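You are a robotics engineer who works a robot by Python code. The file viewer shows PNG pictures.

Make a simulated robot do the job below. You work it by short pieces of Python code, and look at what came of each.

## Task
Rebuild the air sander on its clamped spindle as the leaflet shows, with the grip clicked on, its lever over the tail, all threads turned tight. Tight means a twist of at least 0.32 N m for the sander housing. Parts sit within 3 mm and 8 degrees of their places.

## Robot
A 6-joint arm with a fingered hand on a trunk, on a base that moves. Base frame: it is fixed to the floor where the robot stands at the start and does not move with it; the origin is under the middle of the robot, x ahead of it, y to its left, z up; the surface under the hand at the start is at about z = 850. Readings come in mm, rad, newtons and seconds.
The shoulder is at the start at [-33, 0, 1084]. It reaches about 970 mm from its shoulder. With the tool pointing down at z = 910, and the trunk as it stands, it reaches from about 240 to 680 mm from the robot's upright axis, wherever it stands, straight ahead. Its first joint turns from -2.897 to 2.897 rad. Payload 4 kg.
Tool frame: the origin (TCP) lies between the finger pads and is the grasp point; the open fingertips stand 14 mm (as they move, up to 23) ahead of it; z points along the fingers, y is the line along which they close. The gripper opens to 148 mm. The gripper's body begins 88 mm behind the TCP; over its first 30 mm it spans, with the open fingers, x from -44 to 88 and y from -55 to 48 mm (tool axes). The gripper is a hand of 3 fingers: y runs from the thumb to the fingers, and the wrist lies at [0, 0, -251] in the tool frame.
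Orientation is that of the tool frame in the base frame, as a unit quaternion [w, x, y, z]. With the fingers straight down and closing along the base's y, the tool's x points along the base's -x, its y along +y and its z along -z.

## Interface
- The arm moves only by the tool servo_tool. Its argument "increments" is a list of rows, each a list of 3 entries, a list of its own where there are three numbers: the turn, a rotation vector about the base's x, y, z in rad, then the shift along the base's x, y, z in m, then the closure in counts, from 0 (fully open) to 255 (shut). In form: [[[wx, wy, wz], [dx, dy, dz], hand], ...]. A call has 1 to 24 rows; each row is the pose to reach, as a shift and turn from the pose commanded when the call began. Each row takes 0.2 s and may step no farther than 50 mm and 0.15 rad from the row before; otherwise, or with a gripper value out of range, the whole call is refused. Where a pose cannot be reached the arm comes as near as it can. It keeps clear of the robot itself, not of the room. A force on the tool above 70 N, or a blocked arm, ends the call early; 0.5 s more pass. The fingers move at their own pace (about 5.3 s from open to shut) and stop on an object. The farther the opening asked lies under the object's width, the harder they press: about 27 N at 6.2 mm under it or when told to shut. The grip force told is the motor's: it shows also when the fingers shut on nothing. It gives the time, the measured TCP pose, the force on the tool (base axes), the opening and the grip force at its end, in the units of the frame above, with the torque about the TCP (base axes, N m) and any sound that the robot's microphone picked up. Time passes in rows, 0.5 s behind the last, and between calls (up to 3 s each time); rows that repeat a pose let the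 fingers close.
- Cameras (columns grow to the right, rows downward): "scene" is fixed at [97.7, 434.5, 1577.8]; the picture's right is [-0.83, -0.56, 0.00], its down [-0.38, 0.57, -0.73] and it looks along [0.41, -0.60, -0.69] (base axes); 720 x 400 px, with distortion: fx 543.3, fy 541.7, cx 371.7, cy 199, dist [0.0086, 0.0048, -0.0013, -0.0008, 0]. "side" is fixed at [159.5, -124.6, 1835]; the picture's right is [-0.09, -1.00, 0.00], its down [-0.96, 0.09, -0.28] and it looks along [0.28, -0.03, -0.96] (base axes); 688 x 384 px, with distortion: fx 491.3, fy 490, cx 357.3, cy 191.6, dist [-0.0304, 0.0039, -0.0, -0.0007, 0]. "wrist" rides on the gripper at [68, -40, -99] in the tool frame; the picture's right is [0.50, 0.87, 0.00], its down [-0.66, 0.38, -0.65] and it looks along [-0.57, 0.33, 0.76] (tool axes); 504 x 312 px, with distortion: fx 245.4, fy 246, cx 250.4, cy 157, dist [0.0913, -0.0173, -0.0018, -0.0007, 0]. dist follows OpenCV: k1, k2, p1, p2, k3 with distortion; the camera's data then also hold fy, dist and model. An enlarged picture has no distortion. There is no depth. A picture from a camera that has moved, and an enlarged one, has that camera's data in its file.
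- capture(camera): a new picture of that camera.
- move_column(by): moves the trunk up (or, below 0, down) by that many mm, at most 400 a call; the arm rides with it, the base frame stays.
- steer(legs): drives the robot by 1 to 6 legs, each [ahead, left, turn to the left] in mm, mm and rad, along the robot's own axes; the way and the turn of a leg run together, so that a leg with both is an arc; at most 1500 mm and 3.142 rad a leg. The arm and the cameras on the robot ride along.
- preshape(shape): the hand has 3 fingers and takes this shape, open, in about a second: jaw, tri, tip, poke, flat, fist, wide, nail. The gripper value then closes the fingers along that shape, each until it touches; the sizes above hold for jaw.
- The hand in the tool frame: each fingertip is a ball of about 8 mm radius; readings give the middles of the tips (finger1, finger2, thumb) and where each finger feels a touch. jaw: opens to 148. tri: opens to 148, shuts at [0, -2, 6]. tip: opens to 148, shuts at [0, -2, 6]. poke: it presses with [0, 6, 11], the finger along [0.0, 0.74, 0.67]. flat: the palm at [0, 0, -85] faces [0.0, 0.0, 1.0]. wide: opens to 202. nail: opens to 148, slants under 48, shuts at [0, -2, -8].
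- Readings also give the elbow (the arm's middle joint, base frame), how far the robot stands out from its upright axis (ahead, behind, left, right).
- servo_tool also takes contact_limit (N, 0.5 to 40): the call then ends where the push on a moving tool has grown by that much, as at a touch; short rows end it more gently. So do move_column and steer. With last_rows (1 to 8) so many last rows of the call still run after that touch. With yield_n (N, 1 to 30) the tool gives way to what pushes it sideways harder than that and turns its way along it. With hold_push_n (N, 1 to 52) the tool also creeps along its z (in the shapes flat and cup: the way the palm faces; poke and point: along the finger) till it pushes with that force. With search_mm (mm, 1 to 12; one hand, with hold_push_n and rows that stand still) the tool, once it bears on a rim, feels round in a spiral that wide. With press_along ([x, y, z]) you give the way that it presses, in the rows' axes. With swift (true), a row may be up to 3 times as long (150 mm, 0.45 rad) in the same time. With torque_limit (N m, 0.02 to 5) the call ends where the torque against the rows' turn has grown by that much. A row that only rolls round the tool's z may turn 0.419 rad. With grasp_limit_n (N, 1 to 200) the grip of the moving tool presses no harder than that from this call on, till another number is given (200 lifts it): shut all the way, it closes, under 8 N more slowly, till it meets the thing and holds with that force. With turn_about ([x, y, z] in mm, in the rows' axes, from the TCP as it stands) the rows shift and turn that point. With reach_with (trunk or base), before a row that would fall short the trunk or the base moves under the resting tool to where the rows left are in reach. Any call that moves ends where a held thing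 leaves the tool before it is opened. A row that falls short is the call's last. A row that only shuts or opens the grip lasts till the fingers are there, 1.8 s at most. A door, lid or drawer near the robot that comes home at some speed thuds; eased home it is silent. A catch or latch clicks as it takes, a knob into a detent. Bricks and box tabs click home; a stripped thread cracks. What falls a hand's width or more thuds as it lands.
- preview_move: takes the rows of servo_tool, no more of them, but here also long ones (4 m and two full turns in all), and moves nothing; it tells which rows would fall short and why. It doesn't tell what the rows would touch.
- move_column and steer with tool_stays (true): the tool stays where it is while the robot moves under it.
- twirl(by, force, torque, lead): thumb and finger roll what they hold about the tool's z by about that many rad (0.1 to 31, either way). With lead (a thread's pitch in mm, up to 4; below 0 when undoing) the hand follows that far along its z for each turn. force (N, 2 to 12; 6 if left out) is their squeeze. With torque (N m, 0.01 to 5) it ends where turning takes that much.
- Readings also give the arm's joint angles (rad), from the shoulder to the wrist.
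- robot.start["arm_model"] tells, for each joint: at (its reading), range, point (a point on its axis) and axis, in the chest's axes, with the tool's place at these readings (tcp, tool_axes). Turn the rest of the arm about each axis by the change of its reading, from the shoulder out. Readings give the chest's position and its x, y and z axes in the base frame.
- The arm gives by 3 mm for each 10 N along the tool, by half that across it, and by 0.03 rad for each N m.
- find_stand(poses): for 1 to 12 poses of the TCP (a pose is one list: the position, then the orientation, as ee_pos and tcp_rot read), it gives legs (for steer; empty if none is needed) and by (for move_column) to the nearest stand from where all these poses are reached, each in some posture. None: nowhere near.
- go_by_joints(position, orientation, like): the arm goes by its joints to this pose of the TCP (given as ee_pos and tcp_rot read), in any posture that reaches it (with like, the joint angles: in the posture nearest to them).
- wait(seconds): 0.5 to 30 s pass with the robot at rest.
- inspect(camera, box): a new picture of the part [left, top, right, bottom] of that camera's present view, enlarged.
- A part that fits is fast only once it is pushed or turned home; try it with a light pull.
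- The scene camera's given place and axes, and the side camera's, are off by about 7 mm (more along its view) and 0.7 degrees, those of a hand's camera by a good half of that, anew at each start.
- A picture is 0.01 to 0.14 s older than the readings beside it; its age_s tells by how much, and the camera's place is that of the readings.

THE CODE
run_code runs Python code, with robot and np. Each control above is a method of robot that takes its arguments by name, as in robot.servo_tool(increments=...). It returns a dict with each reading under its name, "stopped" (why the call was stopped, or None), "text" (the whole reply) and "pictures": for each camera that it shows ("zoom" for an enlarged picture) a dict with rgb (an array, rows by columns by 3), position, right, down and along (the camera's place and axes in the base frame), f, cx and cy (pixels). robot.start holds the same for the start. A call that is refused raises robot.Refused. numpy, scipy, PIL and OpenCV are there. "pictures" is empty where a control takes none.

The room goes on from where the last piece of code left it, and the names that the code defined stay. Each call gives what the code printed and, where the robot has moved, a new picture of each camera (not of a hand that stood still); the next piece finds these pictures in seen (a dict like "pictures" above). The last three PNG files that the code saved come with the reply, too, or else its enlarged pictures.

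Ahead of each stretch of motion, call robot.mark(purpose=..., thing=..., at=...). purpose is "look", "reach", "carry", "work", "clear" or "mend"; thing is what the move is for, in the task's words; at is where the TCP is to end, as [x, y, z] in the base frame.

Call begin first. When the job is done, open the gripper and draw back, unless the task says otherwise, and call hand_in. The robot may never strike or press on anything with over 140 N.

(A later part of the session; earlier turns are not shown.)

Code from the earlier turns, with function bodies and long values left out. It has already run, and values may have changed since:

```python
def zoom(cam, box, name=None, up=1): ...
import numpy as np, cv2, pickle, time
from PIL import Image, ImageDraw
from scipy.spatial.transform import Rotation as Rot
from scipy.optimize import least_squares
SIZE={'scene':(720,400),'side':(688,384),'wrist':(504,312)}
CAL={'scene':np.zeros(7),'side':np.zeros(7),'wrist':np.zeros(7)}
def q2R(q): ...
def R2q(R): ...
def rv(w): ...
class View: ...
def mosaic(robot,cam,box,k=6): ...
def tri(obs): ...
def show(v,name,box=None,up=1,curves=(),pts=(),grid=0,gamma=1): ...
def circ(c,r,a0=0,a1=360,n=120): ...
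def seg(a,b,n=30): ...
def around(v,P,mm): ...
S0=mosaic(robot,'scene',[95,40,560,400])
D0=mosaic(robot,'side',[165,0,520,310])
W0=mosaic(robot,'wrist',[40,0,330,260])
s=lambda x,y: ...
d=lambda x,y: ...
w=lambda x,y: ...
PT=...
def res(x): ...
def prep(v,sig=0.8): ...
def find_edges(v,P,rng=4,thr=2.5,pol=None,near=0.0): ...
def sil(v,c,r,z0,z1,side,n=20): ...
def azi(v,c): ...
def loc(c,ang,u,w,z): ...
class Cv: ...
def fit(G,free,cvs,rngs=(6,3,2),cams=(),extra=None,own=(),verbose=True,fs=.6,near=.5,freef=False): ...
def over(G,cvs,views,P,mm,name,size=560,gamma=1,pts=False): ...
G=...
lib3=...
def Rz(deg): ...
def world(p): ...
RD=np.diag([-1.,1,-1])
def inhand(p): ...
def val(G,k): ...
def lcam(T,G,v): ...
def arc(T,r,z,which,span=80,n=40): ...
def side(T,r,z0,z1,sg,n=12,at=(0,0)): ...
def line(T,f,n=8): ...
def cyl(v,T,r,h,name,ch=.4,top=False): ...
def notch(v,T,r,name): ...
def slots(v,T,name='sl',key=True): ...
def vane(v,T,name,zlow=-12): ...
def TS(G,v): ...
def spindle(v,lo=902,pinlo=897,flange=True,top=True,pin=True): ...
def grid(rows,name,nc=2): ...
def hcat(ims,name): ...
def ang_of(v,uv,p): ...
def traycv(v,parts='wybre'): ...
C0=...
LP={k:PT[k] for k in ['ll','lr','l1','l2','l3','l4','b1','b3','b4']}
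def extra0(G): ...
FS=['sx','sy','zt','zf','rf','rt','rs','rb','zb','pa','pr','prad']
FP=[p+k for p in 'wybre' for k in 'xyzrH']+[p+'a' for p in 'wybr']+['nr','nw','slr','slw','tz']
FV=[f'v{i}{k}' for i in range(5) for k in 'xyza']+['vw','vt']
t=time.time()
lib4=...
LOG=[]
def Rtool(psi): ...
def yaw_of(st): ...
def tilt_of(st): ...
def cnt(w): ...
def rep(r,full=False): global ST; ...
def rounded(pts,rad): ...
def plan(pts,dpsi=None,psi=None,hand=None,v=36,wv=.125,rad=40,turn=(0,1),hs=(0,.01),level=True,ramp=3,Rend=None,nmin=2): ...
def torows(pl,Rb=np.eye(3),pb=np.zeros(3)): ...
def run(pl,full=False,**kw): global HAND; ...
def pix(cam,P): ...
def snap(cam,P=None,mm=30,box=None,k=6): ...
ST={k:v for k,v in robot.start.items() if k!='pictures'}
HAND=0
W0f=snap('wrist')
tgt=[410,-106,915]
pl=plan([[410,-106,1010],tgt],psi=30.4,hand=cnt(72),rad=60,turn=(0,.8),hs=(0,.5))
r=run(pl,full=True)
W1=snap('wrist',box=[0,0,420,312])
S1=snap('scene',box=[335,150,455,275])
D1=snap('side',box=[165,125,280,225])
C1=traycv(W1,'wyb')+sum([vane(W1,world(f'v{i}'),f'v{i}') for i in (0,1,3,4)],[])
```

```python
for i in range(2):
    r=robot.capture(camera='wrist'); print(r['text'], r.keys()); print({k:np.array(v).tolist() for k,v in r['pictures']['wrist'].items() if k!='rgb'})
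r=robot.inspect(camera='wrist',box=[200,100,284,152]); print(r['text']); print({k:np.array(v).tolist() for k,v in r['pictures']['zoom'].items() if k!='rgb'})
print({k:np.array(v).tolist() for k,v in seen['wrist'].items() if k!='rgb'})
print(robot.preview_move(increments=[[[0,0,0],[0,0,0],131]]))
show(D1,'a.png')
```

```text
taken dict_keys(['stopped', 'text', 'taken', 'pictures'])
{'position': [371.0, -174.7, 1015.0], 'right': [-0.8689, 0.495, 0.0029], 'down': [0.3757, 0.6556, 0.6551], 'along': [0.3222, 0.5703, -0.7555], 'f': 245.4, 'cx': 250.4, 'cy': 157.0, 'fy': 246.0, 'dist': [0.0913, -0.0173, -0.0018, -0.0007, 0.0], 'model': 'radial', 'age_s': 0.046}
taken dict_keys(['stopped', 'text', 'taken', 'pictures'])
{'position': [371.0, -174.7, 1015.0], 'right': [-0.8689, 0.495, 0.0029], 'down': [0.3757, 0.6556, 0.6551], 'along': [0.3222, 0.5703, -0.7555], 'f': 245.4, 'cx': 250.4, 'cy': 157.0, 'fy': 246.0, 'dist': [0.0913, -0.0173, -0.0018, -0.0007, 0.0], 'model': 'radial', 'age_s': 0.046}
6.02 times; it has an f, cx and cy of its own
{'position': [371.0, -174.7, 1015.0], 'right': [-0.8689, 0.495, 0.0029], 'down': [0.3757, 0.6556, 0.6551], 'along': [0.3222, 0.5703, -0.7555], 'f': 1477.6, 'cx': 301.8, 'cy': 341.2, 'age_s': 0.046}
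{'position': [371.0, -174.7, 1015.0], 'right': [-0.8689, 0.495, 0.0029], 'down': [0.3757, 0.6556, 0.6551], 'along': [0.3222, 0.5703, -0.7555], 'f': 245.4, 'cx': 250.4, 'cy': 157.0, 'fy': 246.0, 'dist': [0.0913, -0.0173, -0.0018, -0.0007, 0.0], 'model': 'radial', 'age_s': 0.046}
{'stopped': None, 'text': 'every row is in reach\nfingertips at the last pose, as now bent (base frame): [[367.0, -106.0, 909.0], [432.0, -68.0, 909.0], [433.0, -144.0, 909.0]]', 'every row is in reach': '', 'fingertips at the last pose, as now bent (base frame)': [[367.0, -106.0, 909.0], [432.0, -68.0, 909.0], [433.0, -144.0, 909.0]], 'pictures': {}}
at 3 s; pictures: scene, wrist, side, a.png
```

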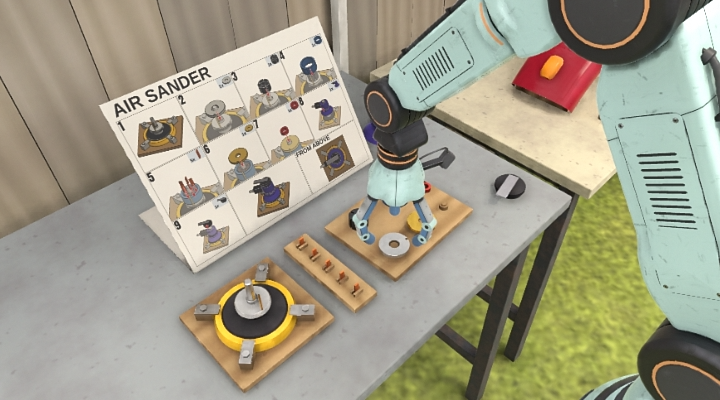

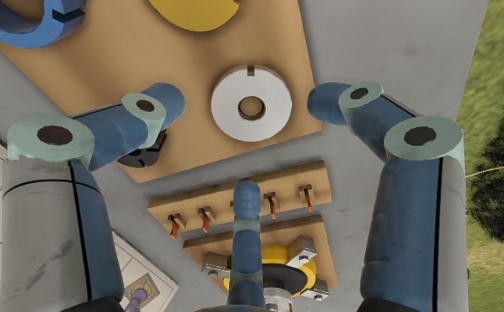

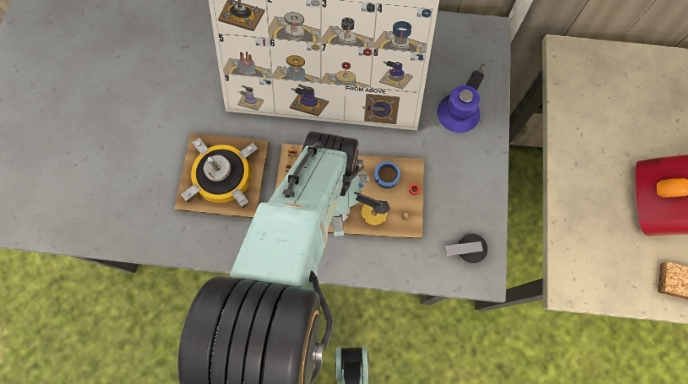

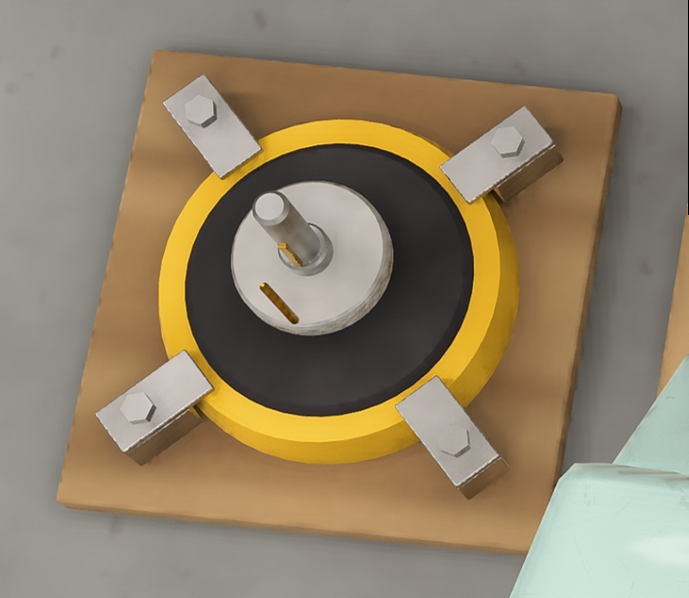

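```python
lib5=r'''
_s,_c=0.6538,np.sqrt(1-0.6538**2); _k=np.sqrt(.75)
RM=np.array([[.5,_k,0],[-_k*_c,.5*_c,-_s],[-_k*_s,.5*_s,_c]]).T; TM=np.array([68.45,-39.52,-99.4])
def toolpose(v):
    v=getattr(v,'wv',v)
    Rt=v.R0@RM.T; p=v.t0-Rt@TM
    return rv(v.own[:3])@Rt,p+v.own[3:]
def _pose(s):
    c=CAL[s.cam]; key=c.tobytes()+s.own.tobytes()
    if getattr(s,'_k',None)==key: return s._p
    R=s.R0@rv(c[:3]); t=s.t0+s.R0@c[3:6]
    if s.own.any():
        o=s.t0-s.R0@RM.T@TM; D=rv(s.own[:3]); R=D@R; t=o+D@(t-o)+s.own[3:]
    s._k=key; s._p=(R,t); return R,t
View.pose=_pose
def rv(w): return cv2.Rodrigues(np.array(w,float))[0]
import math
def Rz(deg):
    a=math.radians(deg); c,s=math.cos(a),math.sin(a); return np.array([[c,-s,0],[s,c,0],[0,0,1.]])
def TH(G,v):
    R,p=toolpose(v); return R@RD,p
def inhand(p):
    def T(G,v):
        R,t=world(p)(G,v); Rt,pt=TH(G,v); return Rt@R,pt+Rt@t
    return T
def tp(v):
    R,p=TH(None,v); return np.r_[p,np.degrees([np.arctan2(R[1,0],R[0,0]),-R[1,2],R[0,2]])]
FA={'f1':150,'f2':30,'th':270}
def disc(v,f,j,tag):
    def fn(G,v):
        R,t,c=lcam(TH,G,v); A=Rz(FA[f]); sg=np.sign((c@A)[1]); a=np.linspace(0,2*np.pi,37)[:-1]
        L=np.stack([G[f'r{j}{tag}']+G[f'rho{j}']*np.cos(a),0*a+sg*G[f'w{j}'],G[f'z{j}{tag}']+G[f'rho{j}']*np.sin(a)],-1)
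        return L@A.T@R.T+t
    return Cv(v,fn,name=f+str(j),thr=8)
'''
open('lib5.py','w').write(lib5); exec(lib5)
# rough own pose of W1 from clicked points
obs=[(np.array([G['wx'],G['wy'],G['wz']]),(1018,446)),(loc([G['wx'],G['wy']],G['wa'],G['nr'],0,G['wz']),(1017,309)),(loc([G['bx'],G['by']],G['ba'],G['nr'],0,G['bz']),(222,79))]
for i,u in [(0,(690,984)),(1,(823,958)),(3,(1112,904)),(4,(1269,872))]: obs.append((np.array([G[f'v{i}{k}'] for k in 'xyz']),u))
def rough(v,obs,sc):
    def f(x):
        v.own[:]=x; return np.r_[np.concatenate([v.proj(P)-np.array(u)/sc for P,u in obs])/2,x[:3]/.005,x[3:]/10]
    o=least_squares(f,np.zeros(6)+1e-6,x_scale='jac'); print(f(o.x),v.own)
rough(W1,obs,.7)
C1=traycv(W1,'wyb')+sum([vane(W1,world(f'v{i}'),f'v{i}') for i in (0,1,3,4)],[])+[Cv(W1,arc(TS,'rb','zb','near',110,140),name='blk',thr=12),Cv(W1,arc(world('r'),'rr',-.4,'far',60),name='rF')]
W1.sig=np.array([.01]*3+[10]*3)
fit(G,[],C1,rngs=(10,5,3),own=[W1],verbose=2,fs=1); print(W1.own,tp(W1))
show(W1,'a.png',box=(800,300,1900,1500),up=1.2,curves=[c.fn(G,W1) for c in C1])
```

```text
[-0.488  1.93   0.122 -0.718  0.213 -0.353 -0.086  0.287 -0.446  0.454 -0.189 -1.258  0.761 -0.38  -0.333 -0.528 -0.51  -0.002 -0.238 -0.275] [-0.002 -0.003 -0.003 -0.023 -2.375 -2.749]

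wF/wr:40:0.30/0.36 wN/wr:24:-2.91/2.93 wS/wr:4:-1.19/1.19 wS/wr:4:0.38/0.61 wn/wr:5:1.09/1.09 wn/wr:5:0.92/0.92 wnb/wr:4:-0.35/0.35 yF/wr:18:-0.57/0.57 yN/wr:0:0.00/0.00 yS/wr:0:0.00/0.00 yS/wr:0:0.00/0.00 yn/wr:0:0.00/0.00 yn/wr:5:1.51/1.51 ynb/wr:0:0.00/0.00 bF/wr:8:-0.00/0.06 bN/wr:12:0.32/0.35 bS/wr:0:0.00/0.00 bS/wr:11:-0.62/0.62 bn/wr:5:1.13/1.13 bn/wr:5:0.28/0.28 bnb/wr:2:3.17/3.17 v0t/wr:8:0.32/0.32 v0e/wr:3:-0.08/0.08 v0v/wr:10:-0.18/0.18 v0t/wr:8:0.08/0.08 v0e/wr:3:0.17/0.17 v0v/wr:10:0.34/0.34 v1t/wr:8:0.47/0.47 v1e/wr:3:-0.47/0.47 v1v/wr:10:-0.31/0.31 v1t/wr:8:-0.06/0.08 v1e/wr:3:0.40/0.40 v1v/wr:10:0.26/0.26 v3t/wr:8:0.02/0.04 v3e/wr:3:-1.03/1.03 v3v/wr:10:-0.17/0.18 v3t/wr:8:-0.23/0.23 v3e/wr:3:-0.58/0.58 v3v/wr:10:-0.08/0.12 v4t/wr:8:0.72/0.72 v4e/wr:3:-1.25/1.25 v4v/wr:10:-0.12/0.17 v4t/wr:8:-0.39/0.39 v4e/wr:3:-0.27/0.27 v4v/wr:10:0.26/0.26 blk/wr:22:-0.88/1.55 rF/wr:23:-0.25/0.28
[-0.002  0.002 -0.001  0.054 -2.709 -2.495] [ 410.002 -108.44   913.238   30.271    0.077    0.194]
at 3 s; pictures: a.png
```

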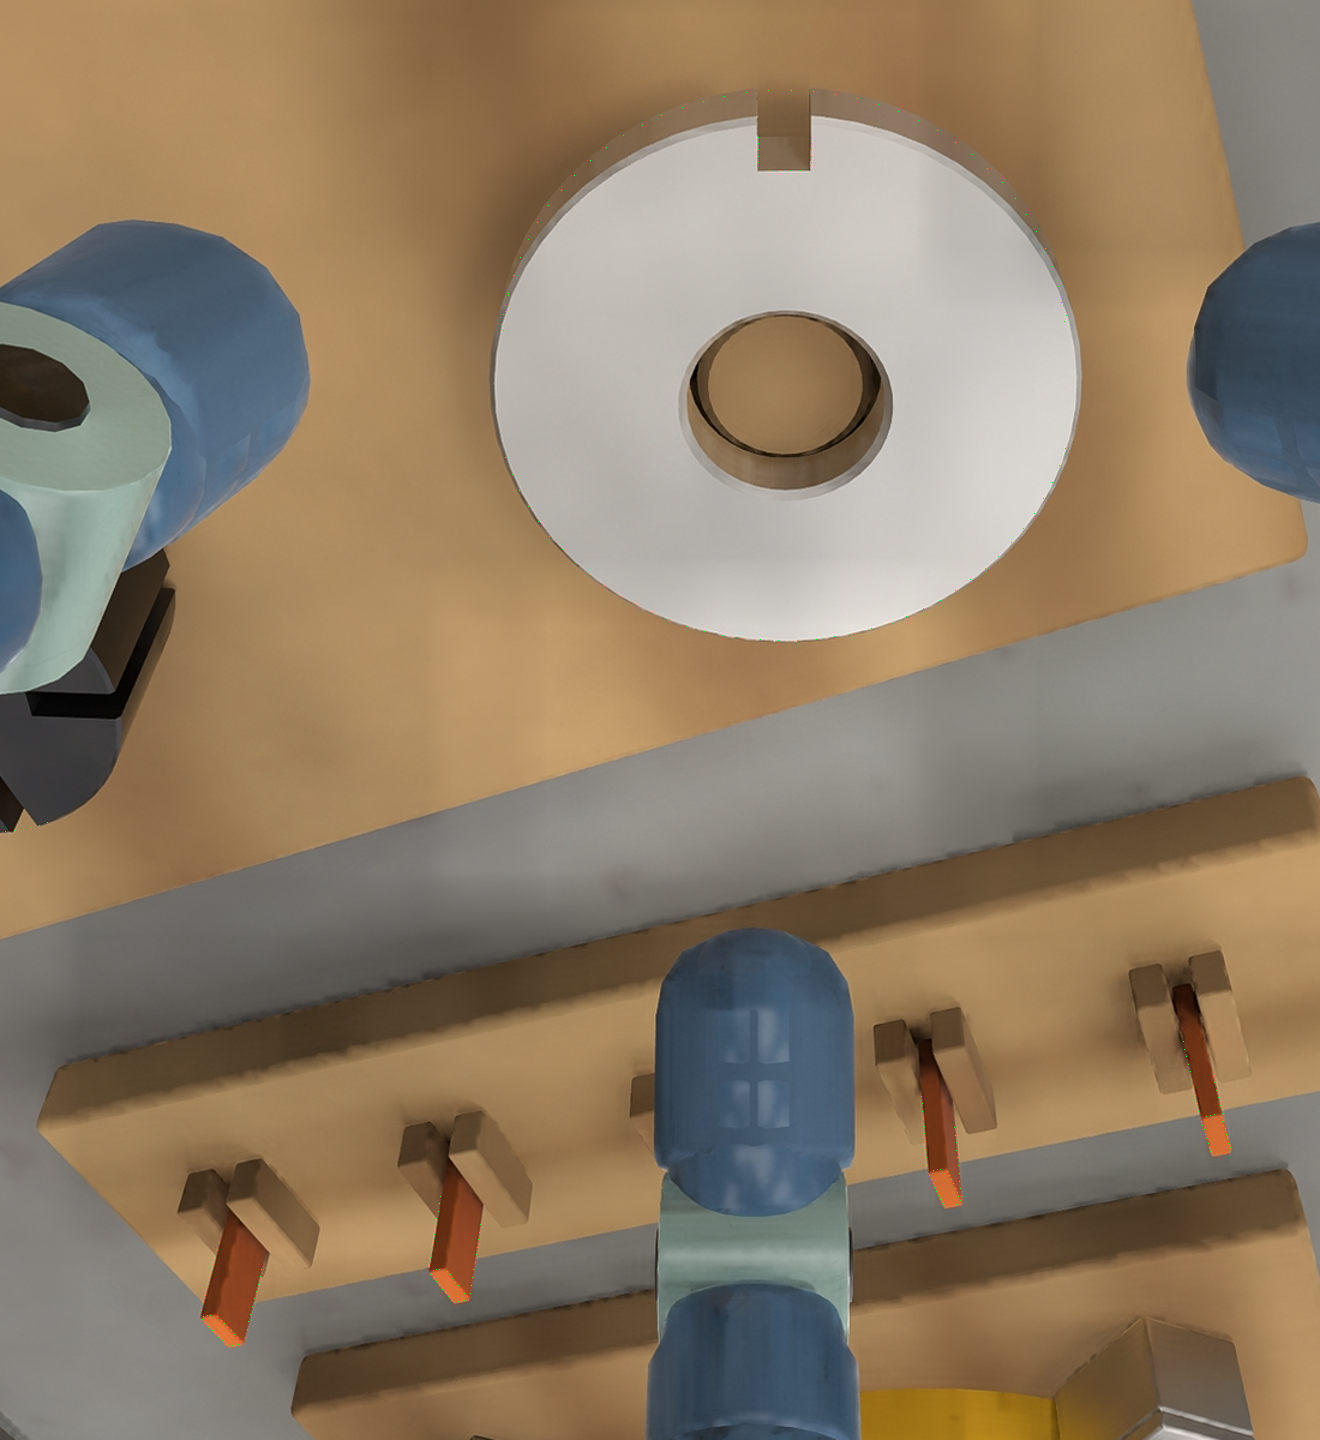

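```python
lib6=r'''
class Rec(dict):
    def __getitem__(s,k): s.seen.add(k); return dict.__getitem__(s,k)
    def get(s,k,d=None): s.seen.add(k); return dict.get(s,k,d)
SC7=np.array([.01]*3+[1]*3+[.01])
def fit(G,free,cvs,rngs=(6,3,2),cams=(),extra=None,own=(),verbose=True,fs=.6,near=.5,freef=False,refind=None,its=15):
    nc=7 if freef else 6
    def put(x):
        for k,a in zip(free,x): G[k]=float(a)
        n=len(free)
        for c in cams: CAL[c][:nc]=x[n:n+nc]*SC7[:nc]; n+=nc
        for v in own: v.own[:]=x[n:n+6]*SC7[:6]; n+=6
    def pri():
        r=[np.zeros(0)]
        for c in cams: r.append((CAL[c]/np.r_[np.array([.008]*3+[4,4,7])*(.55 if c=='wrist' else 1),.005])[:nc])
        for v in own: r.append(v.own/getattr(v,'sig',np.array([.0015]*3+[.4]*3)))
        if extra: r.append(np.array(extra(G),float))
        return np.concatenate(r)
    deps=[]
    for c in cvs:
        g=Rec(G); g.seen=set(); c.fn(g,c.v); deps.append(g.seen)
    D=[[i for i,d in enumerate(deps) if k in d] for k in free]
    for cam in cams: D+=[[i for i,c in enumerate(cvs) if c.v.cam==cam]]*nc
    for v in own: D+=[[i for i,c in enumerate(cvs) if c.v is v or getattr(c.v,'wv',None) is v or c.v.own is v.own]]*6
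    x=np.r_[[G[k] for k in free],*[(CAL[c]/SC7)[:nc] for c in cams],*[v.own/SC7[:6] for v in own]]
    for rng in rngs:
        put(x)
        if rng:
            for c in (cvs if refind is None else refind): c.find(G,rng,near)
        for it in range(its):
            put(x); E=[c.res(G) for c in cvs]; off=np.r_[0,np.cumsum([len(e) for e in E])].astype(int); p0=pri(); e=np.concatenate(E+[p0])
            if it%5==0:
                J=np.zeros((len(e),len(x)))
                for i in range(len(x)):
                    y=x.copy(); y[i]+=1e-4; put(y)
                    for j in D[i]: J[off[j]:off[j+1],i]=(cvs[j].res(G)-E[j])/1e-4
                    J[off[-1]:,i]=(pri()-p0)/1e-4
            f_=max(fs,(rng or 0)*.5*.6**it)
            wt=np.concatenate([c.w**2/(1+(a/f_)**2) for c,a in zip(cvs,E)]+[np.ones(len(p0))])
            H=(J.T*wt)@J+1e-4*np.eye(len(x)); x=x-np.linalg.solve(H,J.T@(wt*e))
    put(x); sd=np.sqrt(np.diag(np.linalg.inv(H)))
    if verbose:
        if free: print(' '.join(f'{k}={G[k]:.2f}({e:.2f})' for k,e in zip(free,sd)))
        for i,c in enumerate(cams): print(c,CAL[c]/SC7*np.array([10]*3+[1]*3+[10]),sd[len(free)+nc*i:len(free)+nc*i+nc])
        for v in own: print(' own',v.own*np.array([1e3]*3+[1]*3),'tool',tp(v))
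        if verbose>1: print(' '.join(f'{c.name}/{c.v.cam[:2]}:{c.ok.sum()}:{np.median(c.res(G)):.1f}/{np.median(abs(c.res(G))):.1f}' for c in cvs if c.ok.any()))
    return sd
'''
open('lib6.py','w').write(lib6); exec(lib6)
S1.wv=W1; S0.wv=W0; D0.wv=W0; W0f.own=W0.own
ob=[(W1,'f1',3,'b',(1469,386),.7),(W1,'th',3,'b',(574,436),.7),(W1,'th',2,'b',(217,563),.7),(S1,'f1',2,'b',(875,735),1.6),(S1,'f1',3,'b',(831,855),1.6),(S1,'f2',2,'b',(264,707),1.6),(S1,'f2',3,'b',(294,831),1.6),
(S0,'f2',2,'a',(416,359),.5),(S0,'f2',3,'a',(401,421),.5),(S0,'th',2,'a',(727,269),.5),(S0,'th',3,'a',(746,316),.5),(D0,'th',2,'a',(252,573),.6),(D0,'th',3,'a',(301,596),.6),(W0,'th',3,'a',(82,286),.7)]
G.update(r2a=75,z2a=45,r3a=80,z3a=12,r2b=70,z2b=40,r3b=55,z3b=8,w2=10,w3=9,rho2=4.2,rho3=3.7)
ks=['r2a','z2a','r3a','z3a','r2b','z2b','r3b','z3b','w2','w3']
CD=[disc(*o[:4]) for o in ob]
def f(x):
    G.update(zip(ks,x)); return np.concatenate([c.v.proj(c.fn(G,c.v).mean(0))-np.array(o[4])/o[5] for c,o in zip(CD,ob)])
o=least_squares(f,[G[k] for k in ks]); print(o.x,f(o.x).reshape(-1,2).T)
```

```text
[68.021 43.848 81.466  8.045 64.728 43.134 53.939  4.141  8.162  3.734] [[-21.739 -21.878   1.542  15.927   5.932   3.383  14.228   9.419   7.294   9.954  -1.783   3.425   9.918  -0.719]
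 [ 32.024 -39.433  -1.557  -7.111  -9.846  -6.075  -8.802  -1.425  -0.824  -2.75    2.767   2.363  -7.62    0.834]]
at 3 s; pictures: none, as the robot has not moved
```

```python
p=robot.start['pictures']['wrist']; K=np.array([[p['f'],0,p['cx']],[0,p['fy'],p['cy']],[0,0,1]]); DIST=p['dist']
def raw2v(v,uv):
    n=cv2.undistortPoints(np.array(uv,float).reshape(1,1,2),K,DIST).ravel(); return n*v.f+[v.cx,v.cy]
ob=[(W1,'f1',3,'b',(1469,386),.7),(W1,'f1',2,'b',raw2v(W1,(420,135)),1),(W1,'th',3,'c',(574,436),.7),(W1,'th',2,'c',(217,563),.7),(S1,'f1',2,'b',(875,735),1.6),(S1,'f1',3,'b',(831,855),1.6),(S1,'f2',2,'b',(264,707),1.6),(S1,'f2',3,'b',(294,831),1.6),
(S0,'f2',2,'a',(416,359),.5),(S0,'f2',3,'a',(401,421),.5),(S0,'th',2,'d',(727,269),.5),(S0,'th',3,'d',(746,316),.5),(D0,'th',2,'d',(252,573),.6),(D0,'th',3,'d',(301,596),.6),
(W0f,'th',3,'d',raw2v(W0f,(57,66)),1),(W0f,'th',2,'d',raw2v(W0f,(38,134)),1),(W0f,'f1',3,'a',raw2v(W0f,(428,68)),1),(W0f,'f1',2,'a',raw2v(W0f,(443,134)),1)]
G.update(r2c=70,z2c=40,r3c=55,z3c=8,r2d=75,z2d=45,r3d=80,z3d=12)
ks=[a+j+t for a in 'rz' for j in '23' for t in 'abcd']+['w2','w3']
CD=[disc(*o[:4]) for o in ob]
def ex1(G): return extra0(G)+list(np.concatenate([c.v.proj(c.fn(G,c.v).mean(0))-np.array(o[4])/o[5] for c,o in zip(CD,ob)])/4)
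del W1.sig
# plates: chamfer 0.6; add the top face's rim and the bore's rim
G.update(wr=26.1,yr=26.1,br=26.1)
def ex2(G): return [(G['wr']-G['yr'])/.03,(G['wr']-G['br'])/.03]
CD1=spindle(D1)
for c in CD1: c.find(G,2.5)
t=time.time()
fit(G,FS+FP+FV+ks,C0+C1+CD1,rngs=(0,),cams=['scene','side','wrist'],extra=ex1,own=[W0,W1],verbose=0)
print(np.array(ex1(G))[-36:].reshape(-1,2).T*4)
fit(G,FS+FP+FV+ks+['rho2','rho3'],C0+C1+CD1+CD,rngs=(8,),cams=['scene','side','wrist'],extra=extra0,own=[W0,W1],verbose=0,refind=CD)
fit(G,FS+FP+FV+ks+['rho2','rho3'],C0+C1+CD1+CD,rngs=(3.5,2.5),cams=['scene','side','wrist'],extra=extra0,own=[W0,W1],verbose=1)
print(time.time()-t)
grid([over(G,[c],[c.v],c.fn(G,c.v).mean(0),8,None,size=240) for c in CD],'a.png',6)
```

```text
[[-0.033 -0.041 -0.     0.     0.617  0.861  0.223  1.175 -0.055 -0.814  2.658  1.719  1.091  0.097 -0.017  0.747 -0.052  0.035]
 [-0.496  0.081  0.     0.    -0.075 -0.538  0.349 -0.822  0.466  0.708 -2.227  1.033 -1.565 -1.097  0.404  0.026  0.378  0.115]]
sx=512.38(0.38) sy=129.02(0.40) zt=947.04(2.32) zf=901.84(2.34) rf=25.32(0.06) rt=4.64(0.03) rs=6.00(0.03) rb=50.11(0.09) zb=874.65(2.35) pa=168.58(0.13) pr=24.26(0.07) prad=1.42(0.03) wx=407.29(0.31) wy=-104.50(0.34) wz=874.08(2.35) wr=26.14(0.06) wH=7.56(0.14) yx=396.10(0.36) yy=-179.60(0.43) yz=873.58(2.36) yr=25.77(0.07) yH=7.11(0.20) bx=472.82(0.40) by=-214.08(0.49) bz=881.31(2.35) br=26.30(0.06) bH=22.29(0.11) rx=492.92(0.35) ry=-121.22(0.38) rz=880.84(2.35) rr=18.01(0.05) rH=21.94(0.11) ex=438.77(0.43) ey=-267.59(0.56) ez=867.60(2.36) er=11.01(0.05) eH=8.75(0.17) wa=-119.08(0.11) ya=121.32(0.16) ba=121.74(0.13) ra=-32.49(0.14) nr=21.96(0.05) nw=2.15(0.02) slr=9.63(0.07) slw=1.51(0.03) tz=858.92(2.36) v0x=543.10(0.38) v0y=-21.24(0.34) v0z=880.05(2.35) v0a=77.90(0.68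) v1x=509.65(0.34) v1y=-14.42(0.32) v1z=880.04(2.35) v1a=78.09(0.60) v2x=476.20(0.32) v2y=-7.61(0.31) v2z=880.04(2.35) v2a=78.58(1.06) v3x=442.72(0.30) v3y=-0.83(0.30) v3z=880.05(2.35) v3a=78.61(0.50) v4x=409.26(0.29) v4y=5.96(0.30) v4z=880.04(2.35) v4a=79.00(0.48) vw=3.89(0.02) vt=1.21(0.01) r2a=66.85(0.13) r2b=62.83(0.12) r2c=64.39(0.15) r2d=66.47(0.15) r3a=78.36(0.15) r3b=57.10(0.11) r3c=50.27(0.12) r3d=78.96(0.17) z2a=44.88(2.28) z2b=42.38(2.28) z2c=43.47(2.28) z2d=44.79(2.28) z3a=12.80(2.29) z3b=8.73(2.29) z3c=12.51(2.29) z3d=13.16(2.29) w2=9.11(0.08) w3=8.42(0.08) rho2=3.71(0.01) rho3=3.42(0.01)
scene [-9.96   7.257  2.087 -0.488 -1.346  6.671  0.   ] [0.046 0.09  0.088 0.718 1.695 1.97 ]
side [ 2.298  0.074  3.    -1.087 -1.924  0.077  0.   ] [0.047 0.053 0.112 0.617 0.809 2.501]
wrist [ 4.072  2.507 -0.769  1.878 -1.01  -2.664  0.   ] [0.063 0.081 0.084 0.115 1.494 1.715]
 own [ 0.185  0.38   0.119 -0.064 -0.129  0.18 ] tool [ 421.194   92.333 1148.042    0.005    0.094    0.018]
 own [-0.628  0.515  0.145  0.027  0.138 -0.18 ] tool [ 409.975 -105.592  915.553   30.341    0.132    0.129]
4.396695852279663
at 3 s; pictures: a.png
```

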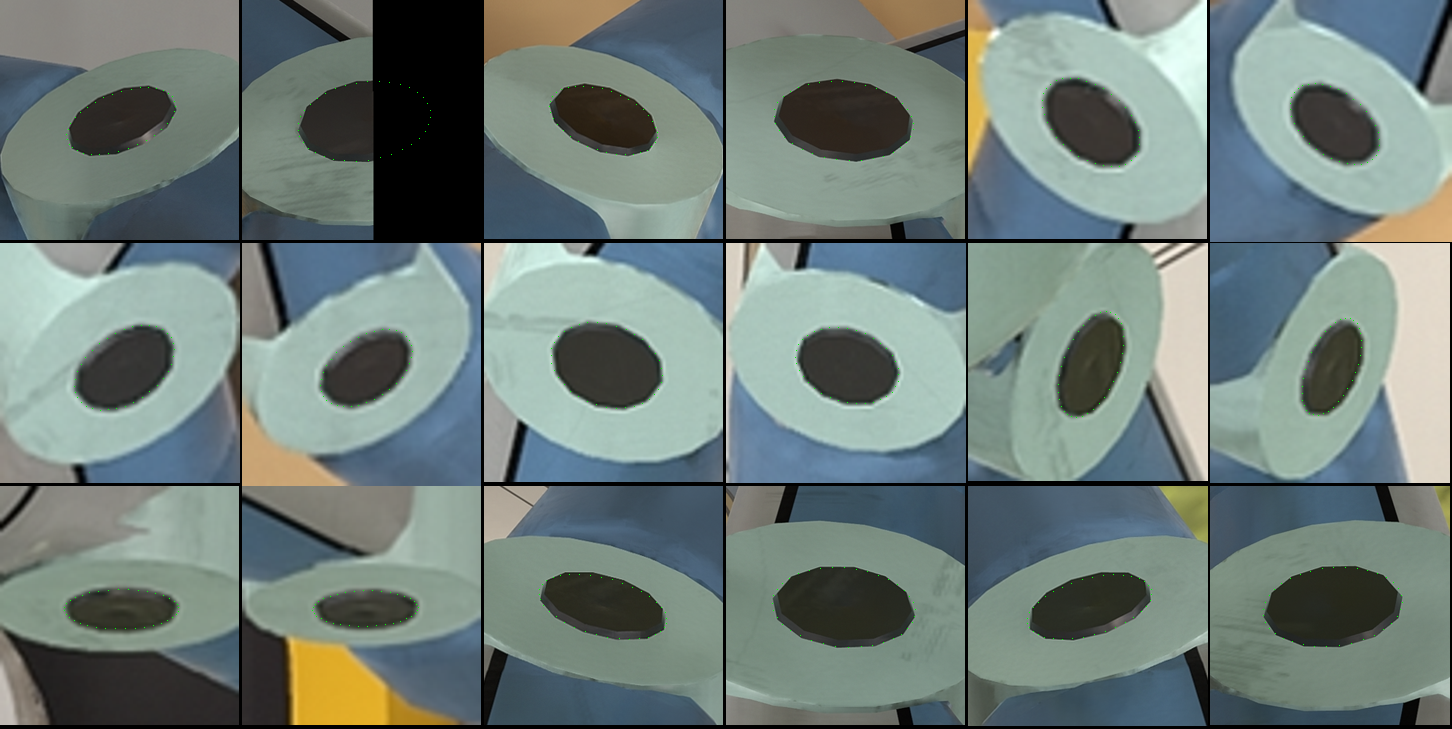

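```python
def ball(v,P,r=8,n=120):
    t=v.pose()[1]; d=P-t; D=np.linalg.norm(d); d/=D; a=np.cross(d,[0,0,1.]); a/=np.linalg.norm(a); b=np.cross(d,a)
    u=np.linspace(0,2*np.pi,n)[:,None]; return P-d*r*r/D+r*np.sqrt(1-r*r/D/D)*(a*np.cos(u)+b*np.sin(u))
ims=[]
for v,rr in ((W1,43.8),(S1,43.8),(W0f,81.5),(S0,81.5)):
    R,t=TH(G,v)
    for f_ in FA:
        P=R@Rz(FA[f_])@[rr,0,-6]+t; b=around(v,P+[0,0,4],18)
        ims.append(show(v,None,b,300/(b[2]-b[0]),[ball(v,P,n=300)]))
grid(ims,'a.png',6)
print(tri(PT['ll'])[0],tri(PT['lr'])[0])
```

```text
[659.785 120.372 851.979] [ 575.348 -292.935  851.081]
at 3 s; pictures: a.png
```

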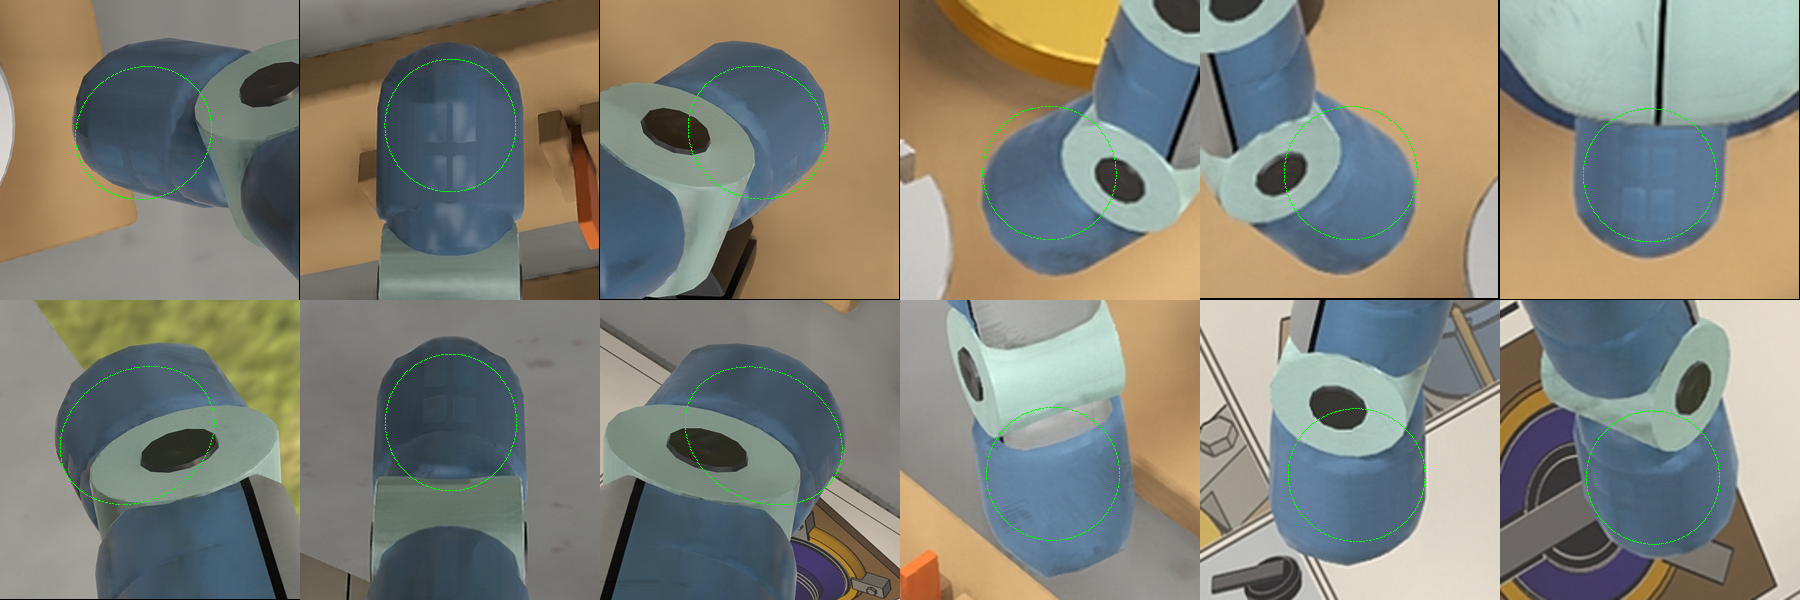

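```python
src=open('lib4.py').read()
src=src.replace("p0=np.array(ST['ee_pos'],float); R0=q2R(ST['tcp_rot']); y0=yaw_of(ST)","R0,p0=CUR; y0=cyaw()")
src=src.replace("LOG=[]\n","")
src+=r'''
def cyaw():
    M=CUR[0]@RD; return np.degrees(np.arctan2(M[1,0],M[0,0]))
def sync(v=None):
    global CUR
    if v is None:
        p=robot.capture(camera='wrist')['pictures']['wrist']; v=View('wrist',p['rgb'],p['f'],p['cx'],p['cy'],p)
    CUR=toolpose(v); print('  CUR',tp(v)); return v
def hold(pl,hand,n):
    R,p,_=pl[-1] if pl else (np.eye(3),np.zeros(3),0); return list(pl)+[(R,p,hand)]*n
'''
open('lib4.py','w').write(src); exec(src)
sync(W1)
tgt=[G['wx'],G['wy'],877.0]
robot.mark(purpose='reach',thing='white lower end plate',at=tgt)
run(plan([tgt],psi=30.6,hand=cnt(60),v=14,ramp=2)); sync()
W2=snap('wrist',[G['wx'],G['wy'],871],42)
C2=traycv(W2,'w')
G2=dict(G); fit(G2,['wx','wy','wz','wa'],C2,rngs=(10,5,3),verbose=2,fs=1)
show(W2,'a.png',curves=[c.fn(G,W2) for c in C2])
```

```text
CUR [ 409.975 -105.592  915.553   30.341    0.132    0.129]
t 4.4 pos [ 408.2 -104.9  877.1] yaw 30.38 tilt [-0.302 -0.201] F [0.2, 0.4, 1.3] T [0.0, 0.03, -0.01] w 58.7 ff 0.1 stop None
  tips [[32.6, 18.0, 7.0], [-32.5, 18.6, 6.9], [-0.7, -38.1, 6.7]] {'touch': [[31.3, 19.6, 15.5], None, None], "joints allow a turn about the tool's z of": [5.411, -0.524]}
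  CUR [ 406.397 -104.546  878.517   30.366   -0.257   -0.182]
wx=406.60(0.03) wy=-104.65(0.04) wz=875.56(0.05) wa=-118.96(0.08)
wF/wr:40:0.0/0.3 wN/wr:33:0.1/0.7 wS/wr:2:2.4/2.4 wS/wr:3:-0.9/1.2 wn/wr:5:0.1/0.1 wn/wr:5:-0.0/0.0 wnb/wr:4:-0.2/0.2
at 4 s; pictures: scene, wrist, side, a.png
```

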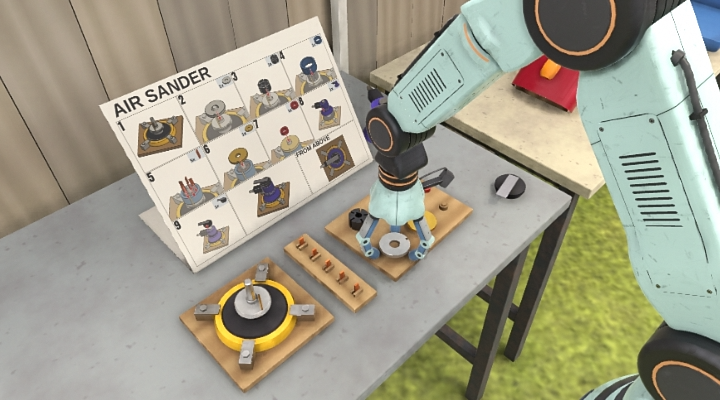

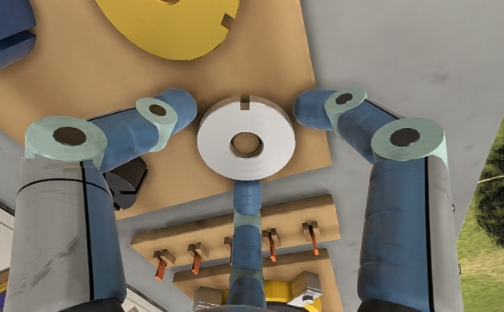

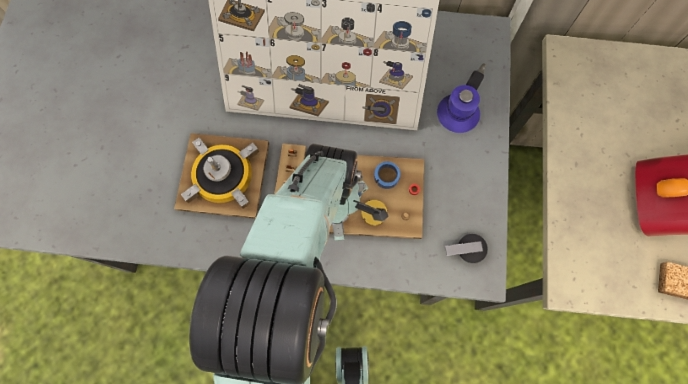

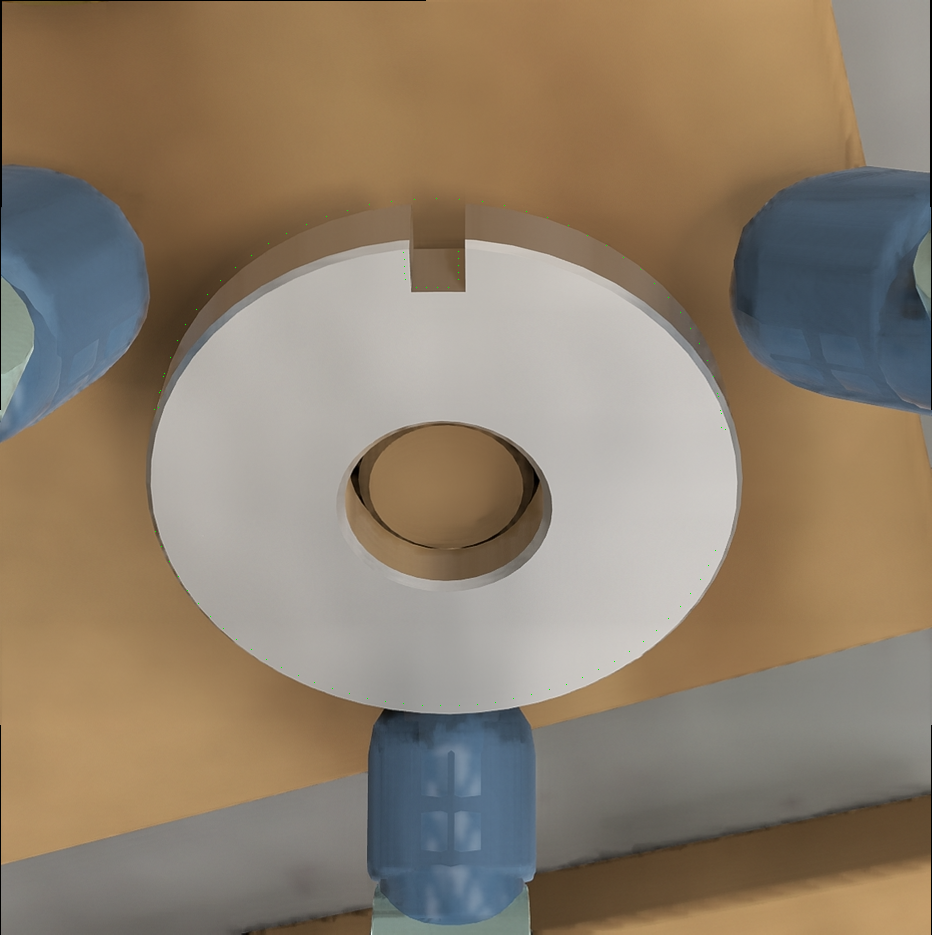

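```python
def rebase(v,R,p):
    v.read=tp(v) if not hasattr(v,'read') else v.read
    v.R0=R@RM; v.t0=np.array(p,float)+R@TM; v._k=None
W2=snap('wrist',box=[0,0,504,312])
p0=np.array([421.2,92.3,1147.8]); p1=p0+np.array([410,-106,915])-np.array(robot.start['ee_pos']); p2=p1+np.array(tgt)-np.array([409.975,-105.592,915.553])
R2=rv(np.radians([-.132,-.129,0]))@Rtool(30.659)
for v in (W0,W1): v.own[:]=0
rebase(W0,RD,p0); rebase(W0f,RD,p0); rebase(W1,Rtool(30.4),p1); rebase(W2,R2,p2); CMD=(R2,p2); print(p1,p2)
C2=traycv(W2,'wy')+sum([vane(W2,world(f'v{i}'),f'v{i}') for i in (0,1,3,4)],[])+[Cv(W2,arc(world('r'),'rr',lambda G:-G['rH']+.4,'near',60),name='rN')]
W2.sig=np.array([.01]*3+[10]*3)
fit(G,[],C2,rngs=(10,5,3),own=[W2],verbose=2,fs=1)
for v in (W0,W1,W2): v.sig=np.array([.001]*3+[.25]*3)
def ex3(G): return extra0(G)+[(G['tz']-861.5)/.2]
for c in C0+CD1+CD: c.w=.6
for c in C1+C2: c.w=.35
fit(G,FS+FP+FV+ks+['rho2','rho3'],C0+C1+C2+CD1+CD,rngs=(0,2.5),cams=['scene','side','wrist'],extra=ex3,own=[W0,W1,W2],verbose=1,fs=1)
show(W2,'a.png',up=.5,curves=[c.fn(G,W2) for c in C2])
```

```text
[ 410.  -105.6  915.6] [ 407.32  -104.506  877.047]
 own [-7.035  0.085 -7.767 -0.479 -0.07   0.385] tool [ 406.84  -104.577  877.432   30.214   -0.536   -0.122]
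wF/wr:40:0.0/0.2 wN/wr:31:-0.9/1.2 wS/wr:2:2.5/2.5 wS/wr:3:1.5/1.5 wn/wr:5:-1.3/1.3 wn/wr:5:-1.8/1.8 wnb/wr:4:-0.6/0.6 yF/wr:8:-2.0/2.0 yn/wr:1:-3.7/3.7 v0t/wr:8:0.7/0.7 v0e/wr:3:-0.7/0.7 v0v/wr:10:-0.4/0.4 v0t/wr:8:-0.1/0.2 v0e/wr:3:-0.7/0.7 v0v/wr:10:0.0/0.1 v1t/wr:8:0.7/0.7 v1e/wr:3:-0.8/0.8 v1v/wr:10:-0.5/0.5 v1t/wr:8:0.0/0.1 v1e/wr:3:0.1/0.1 v1v/wr:10:0.0/0.2 v3t/wr:8:-0.1/0.3 v3e/wr:3:-0.6/0.6 v3v/wr:10:0.2/0.2 v3t/wr:8:-0.4/0.4 v3e/wr:3:0.0/0.1 v3v/wr:10:0.6/0.6 v4t/wr:8:0.9/0.9 v4e/wr:3:-0.5/0.5 v4v/wr:10:1.1/1.1 v4t/wr:8:-1.3/1.3 v4e/wr:3:-0.1/0.2 v4v/wr:10:1.4/1.4 rN/wr:12:0.3/0.5
sx=512.16(0.27) sy=128.99(0.28) zt=949.43(0.33) zf=904.33(0.34) rf=25.32(0.06) rt=4.64(0.05) rs=5.99(0.05) rb=50.08(0.06) zb=877.13(0.31) pa=168.63(0.19) pr=24.25(0.09) prad=1.42(0.05) wx=407.44(0.18) wy=-104.48(0.19) wz=876.54(0.27) wr=26.07(0.06) wH=7.68(0.21) yx=396.36(0.24) yy=-179.55(0.25) yz=876.14(0.32) yr=25.68(0.08) yH=7.31(0.31) bx=472.90(0.27) by=-213.88(0.28) bz=883.99(0.27) br=26.24(0.06) bH=22.46(0.19) rx=492.88(0.22) ry=-121.07(0.23) rz=883.42(0.25) rr=17.99(0.05) rH=21.96(0.15) ex=438.91(0.31) ey=-267.38(0.32) ez=870.22(0.33) er=11.00(0.07) eH=8.76(0.26) wa=-119.12(0.21) ya=121.53(0.26) ba=121.83(0.23) ra=-32.45(0.21) nr=22.02(0.08) nw=2.14(0.04) slr=9.62(0.11) slw=1.51(0.05) tz=861.48(0.20) v0x=542.94(0.24) v0y=-21.12(0.25) v0z=882.58(0.27) v0a=78.41(1.42) v1x=509.52(0.21) v1y=-14.32(0.23) v1z=882.59(0.27) v1a=78.54(1.25) v2x=476.09(0.20) v2y=-7.55(0.22) v2z=882.58(0.27) v2a=78.63(1.72) v3x=442.64(0.18) v3y=-0.81(0.21) v3z=882.59(0.27) v3a=78.74(0.98) v4x=409.22(0.18) v4y=5.94(0.20) v4z=882.58(0.27) v4a=79.06(0.87) vw=3.88(0.03) vt=1.21(0.03) r2a=66.80(0.10) r2b=62.80(0.10) r2c=64.36(0.13) r2d=66.44(0.14) r3a=78.31(0.11) r3b=57.09(0.09) r3c=50.19(0.11) r3d=78.89(0.15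) z2a=47.30(0.37) z2b=44.83(0.37) z2c=45.68(0.37) z2d=47.01(0.37) z3a=15.26(0.38) z3b=11.20(0.37) z3c=14.72(0.37) z3d=15.33(0.38) w2=9.12(0.11) w3=8.42(0.11) rho2=3.70(0.01) rho3=3.43(0.02)
scene [-9.431  6.757  1.607 -0.103 -2.578  5.585  0.   ] [0.064 0.084 0.086 0.664 0.633 0.993]
side [ 2.467 -0.07   2.196 -1.066 -2.499 -1.575  0.   ] [0.065 0.07  0.098 0.696 0.637 1.073]
wrist [ 3.262  3.27   0.527  1.837  0.456 -4.37   0.   ] [0.072 0.091 0.088 0.138 0.238 0.329]
 own [-0.142  0.088  1.051 -0.133 -0.027  0.031] tool [ 421.067   92.273 1147.831    0.06    -0.008    0.005]
 own [ 0.595  0.553  0.493  0.073  0.029 -0.016] tool [ 410.073 -105.571  915.584   30.428    0.034    0.032]
 own [-0.378 -0.045 -1.811  0.044  0.004  0.003] tool [ 407.363 -104.502  877.05    30.555   -0.154   -0.131]
at 4 s; pictures: a.png
```

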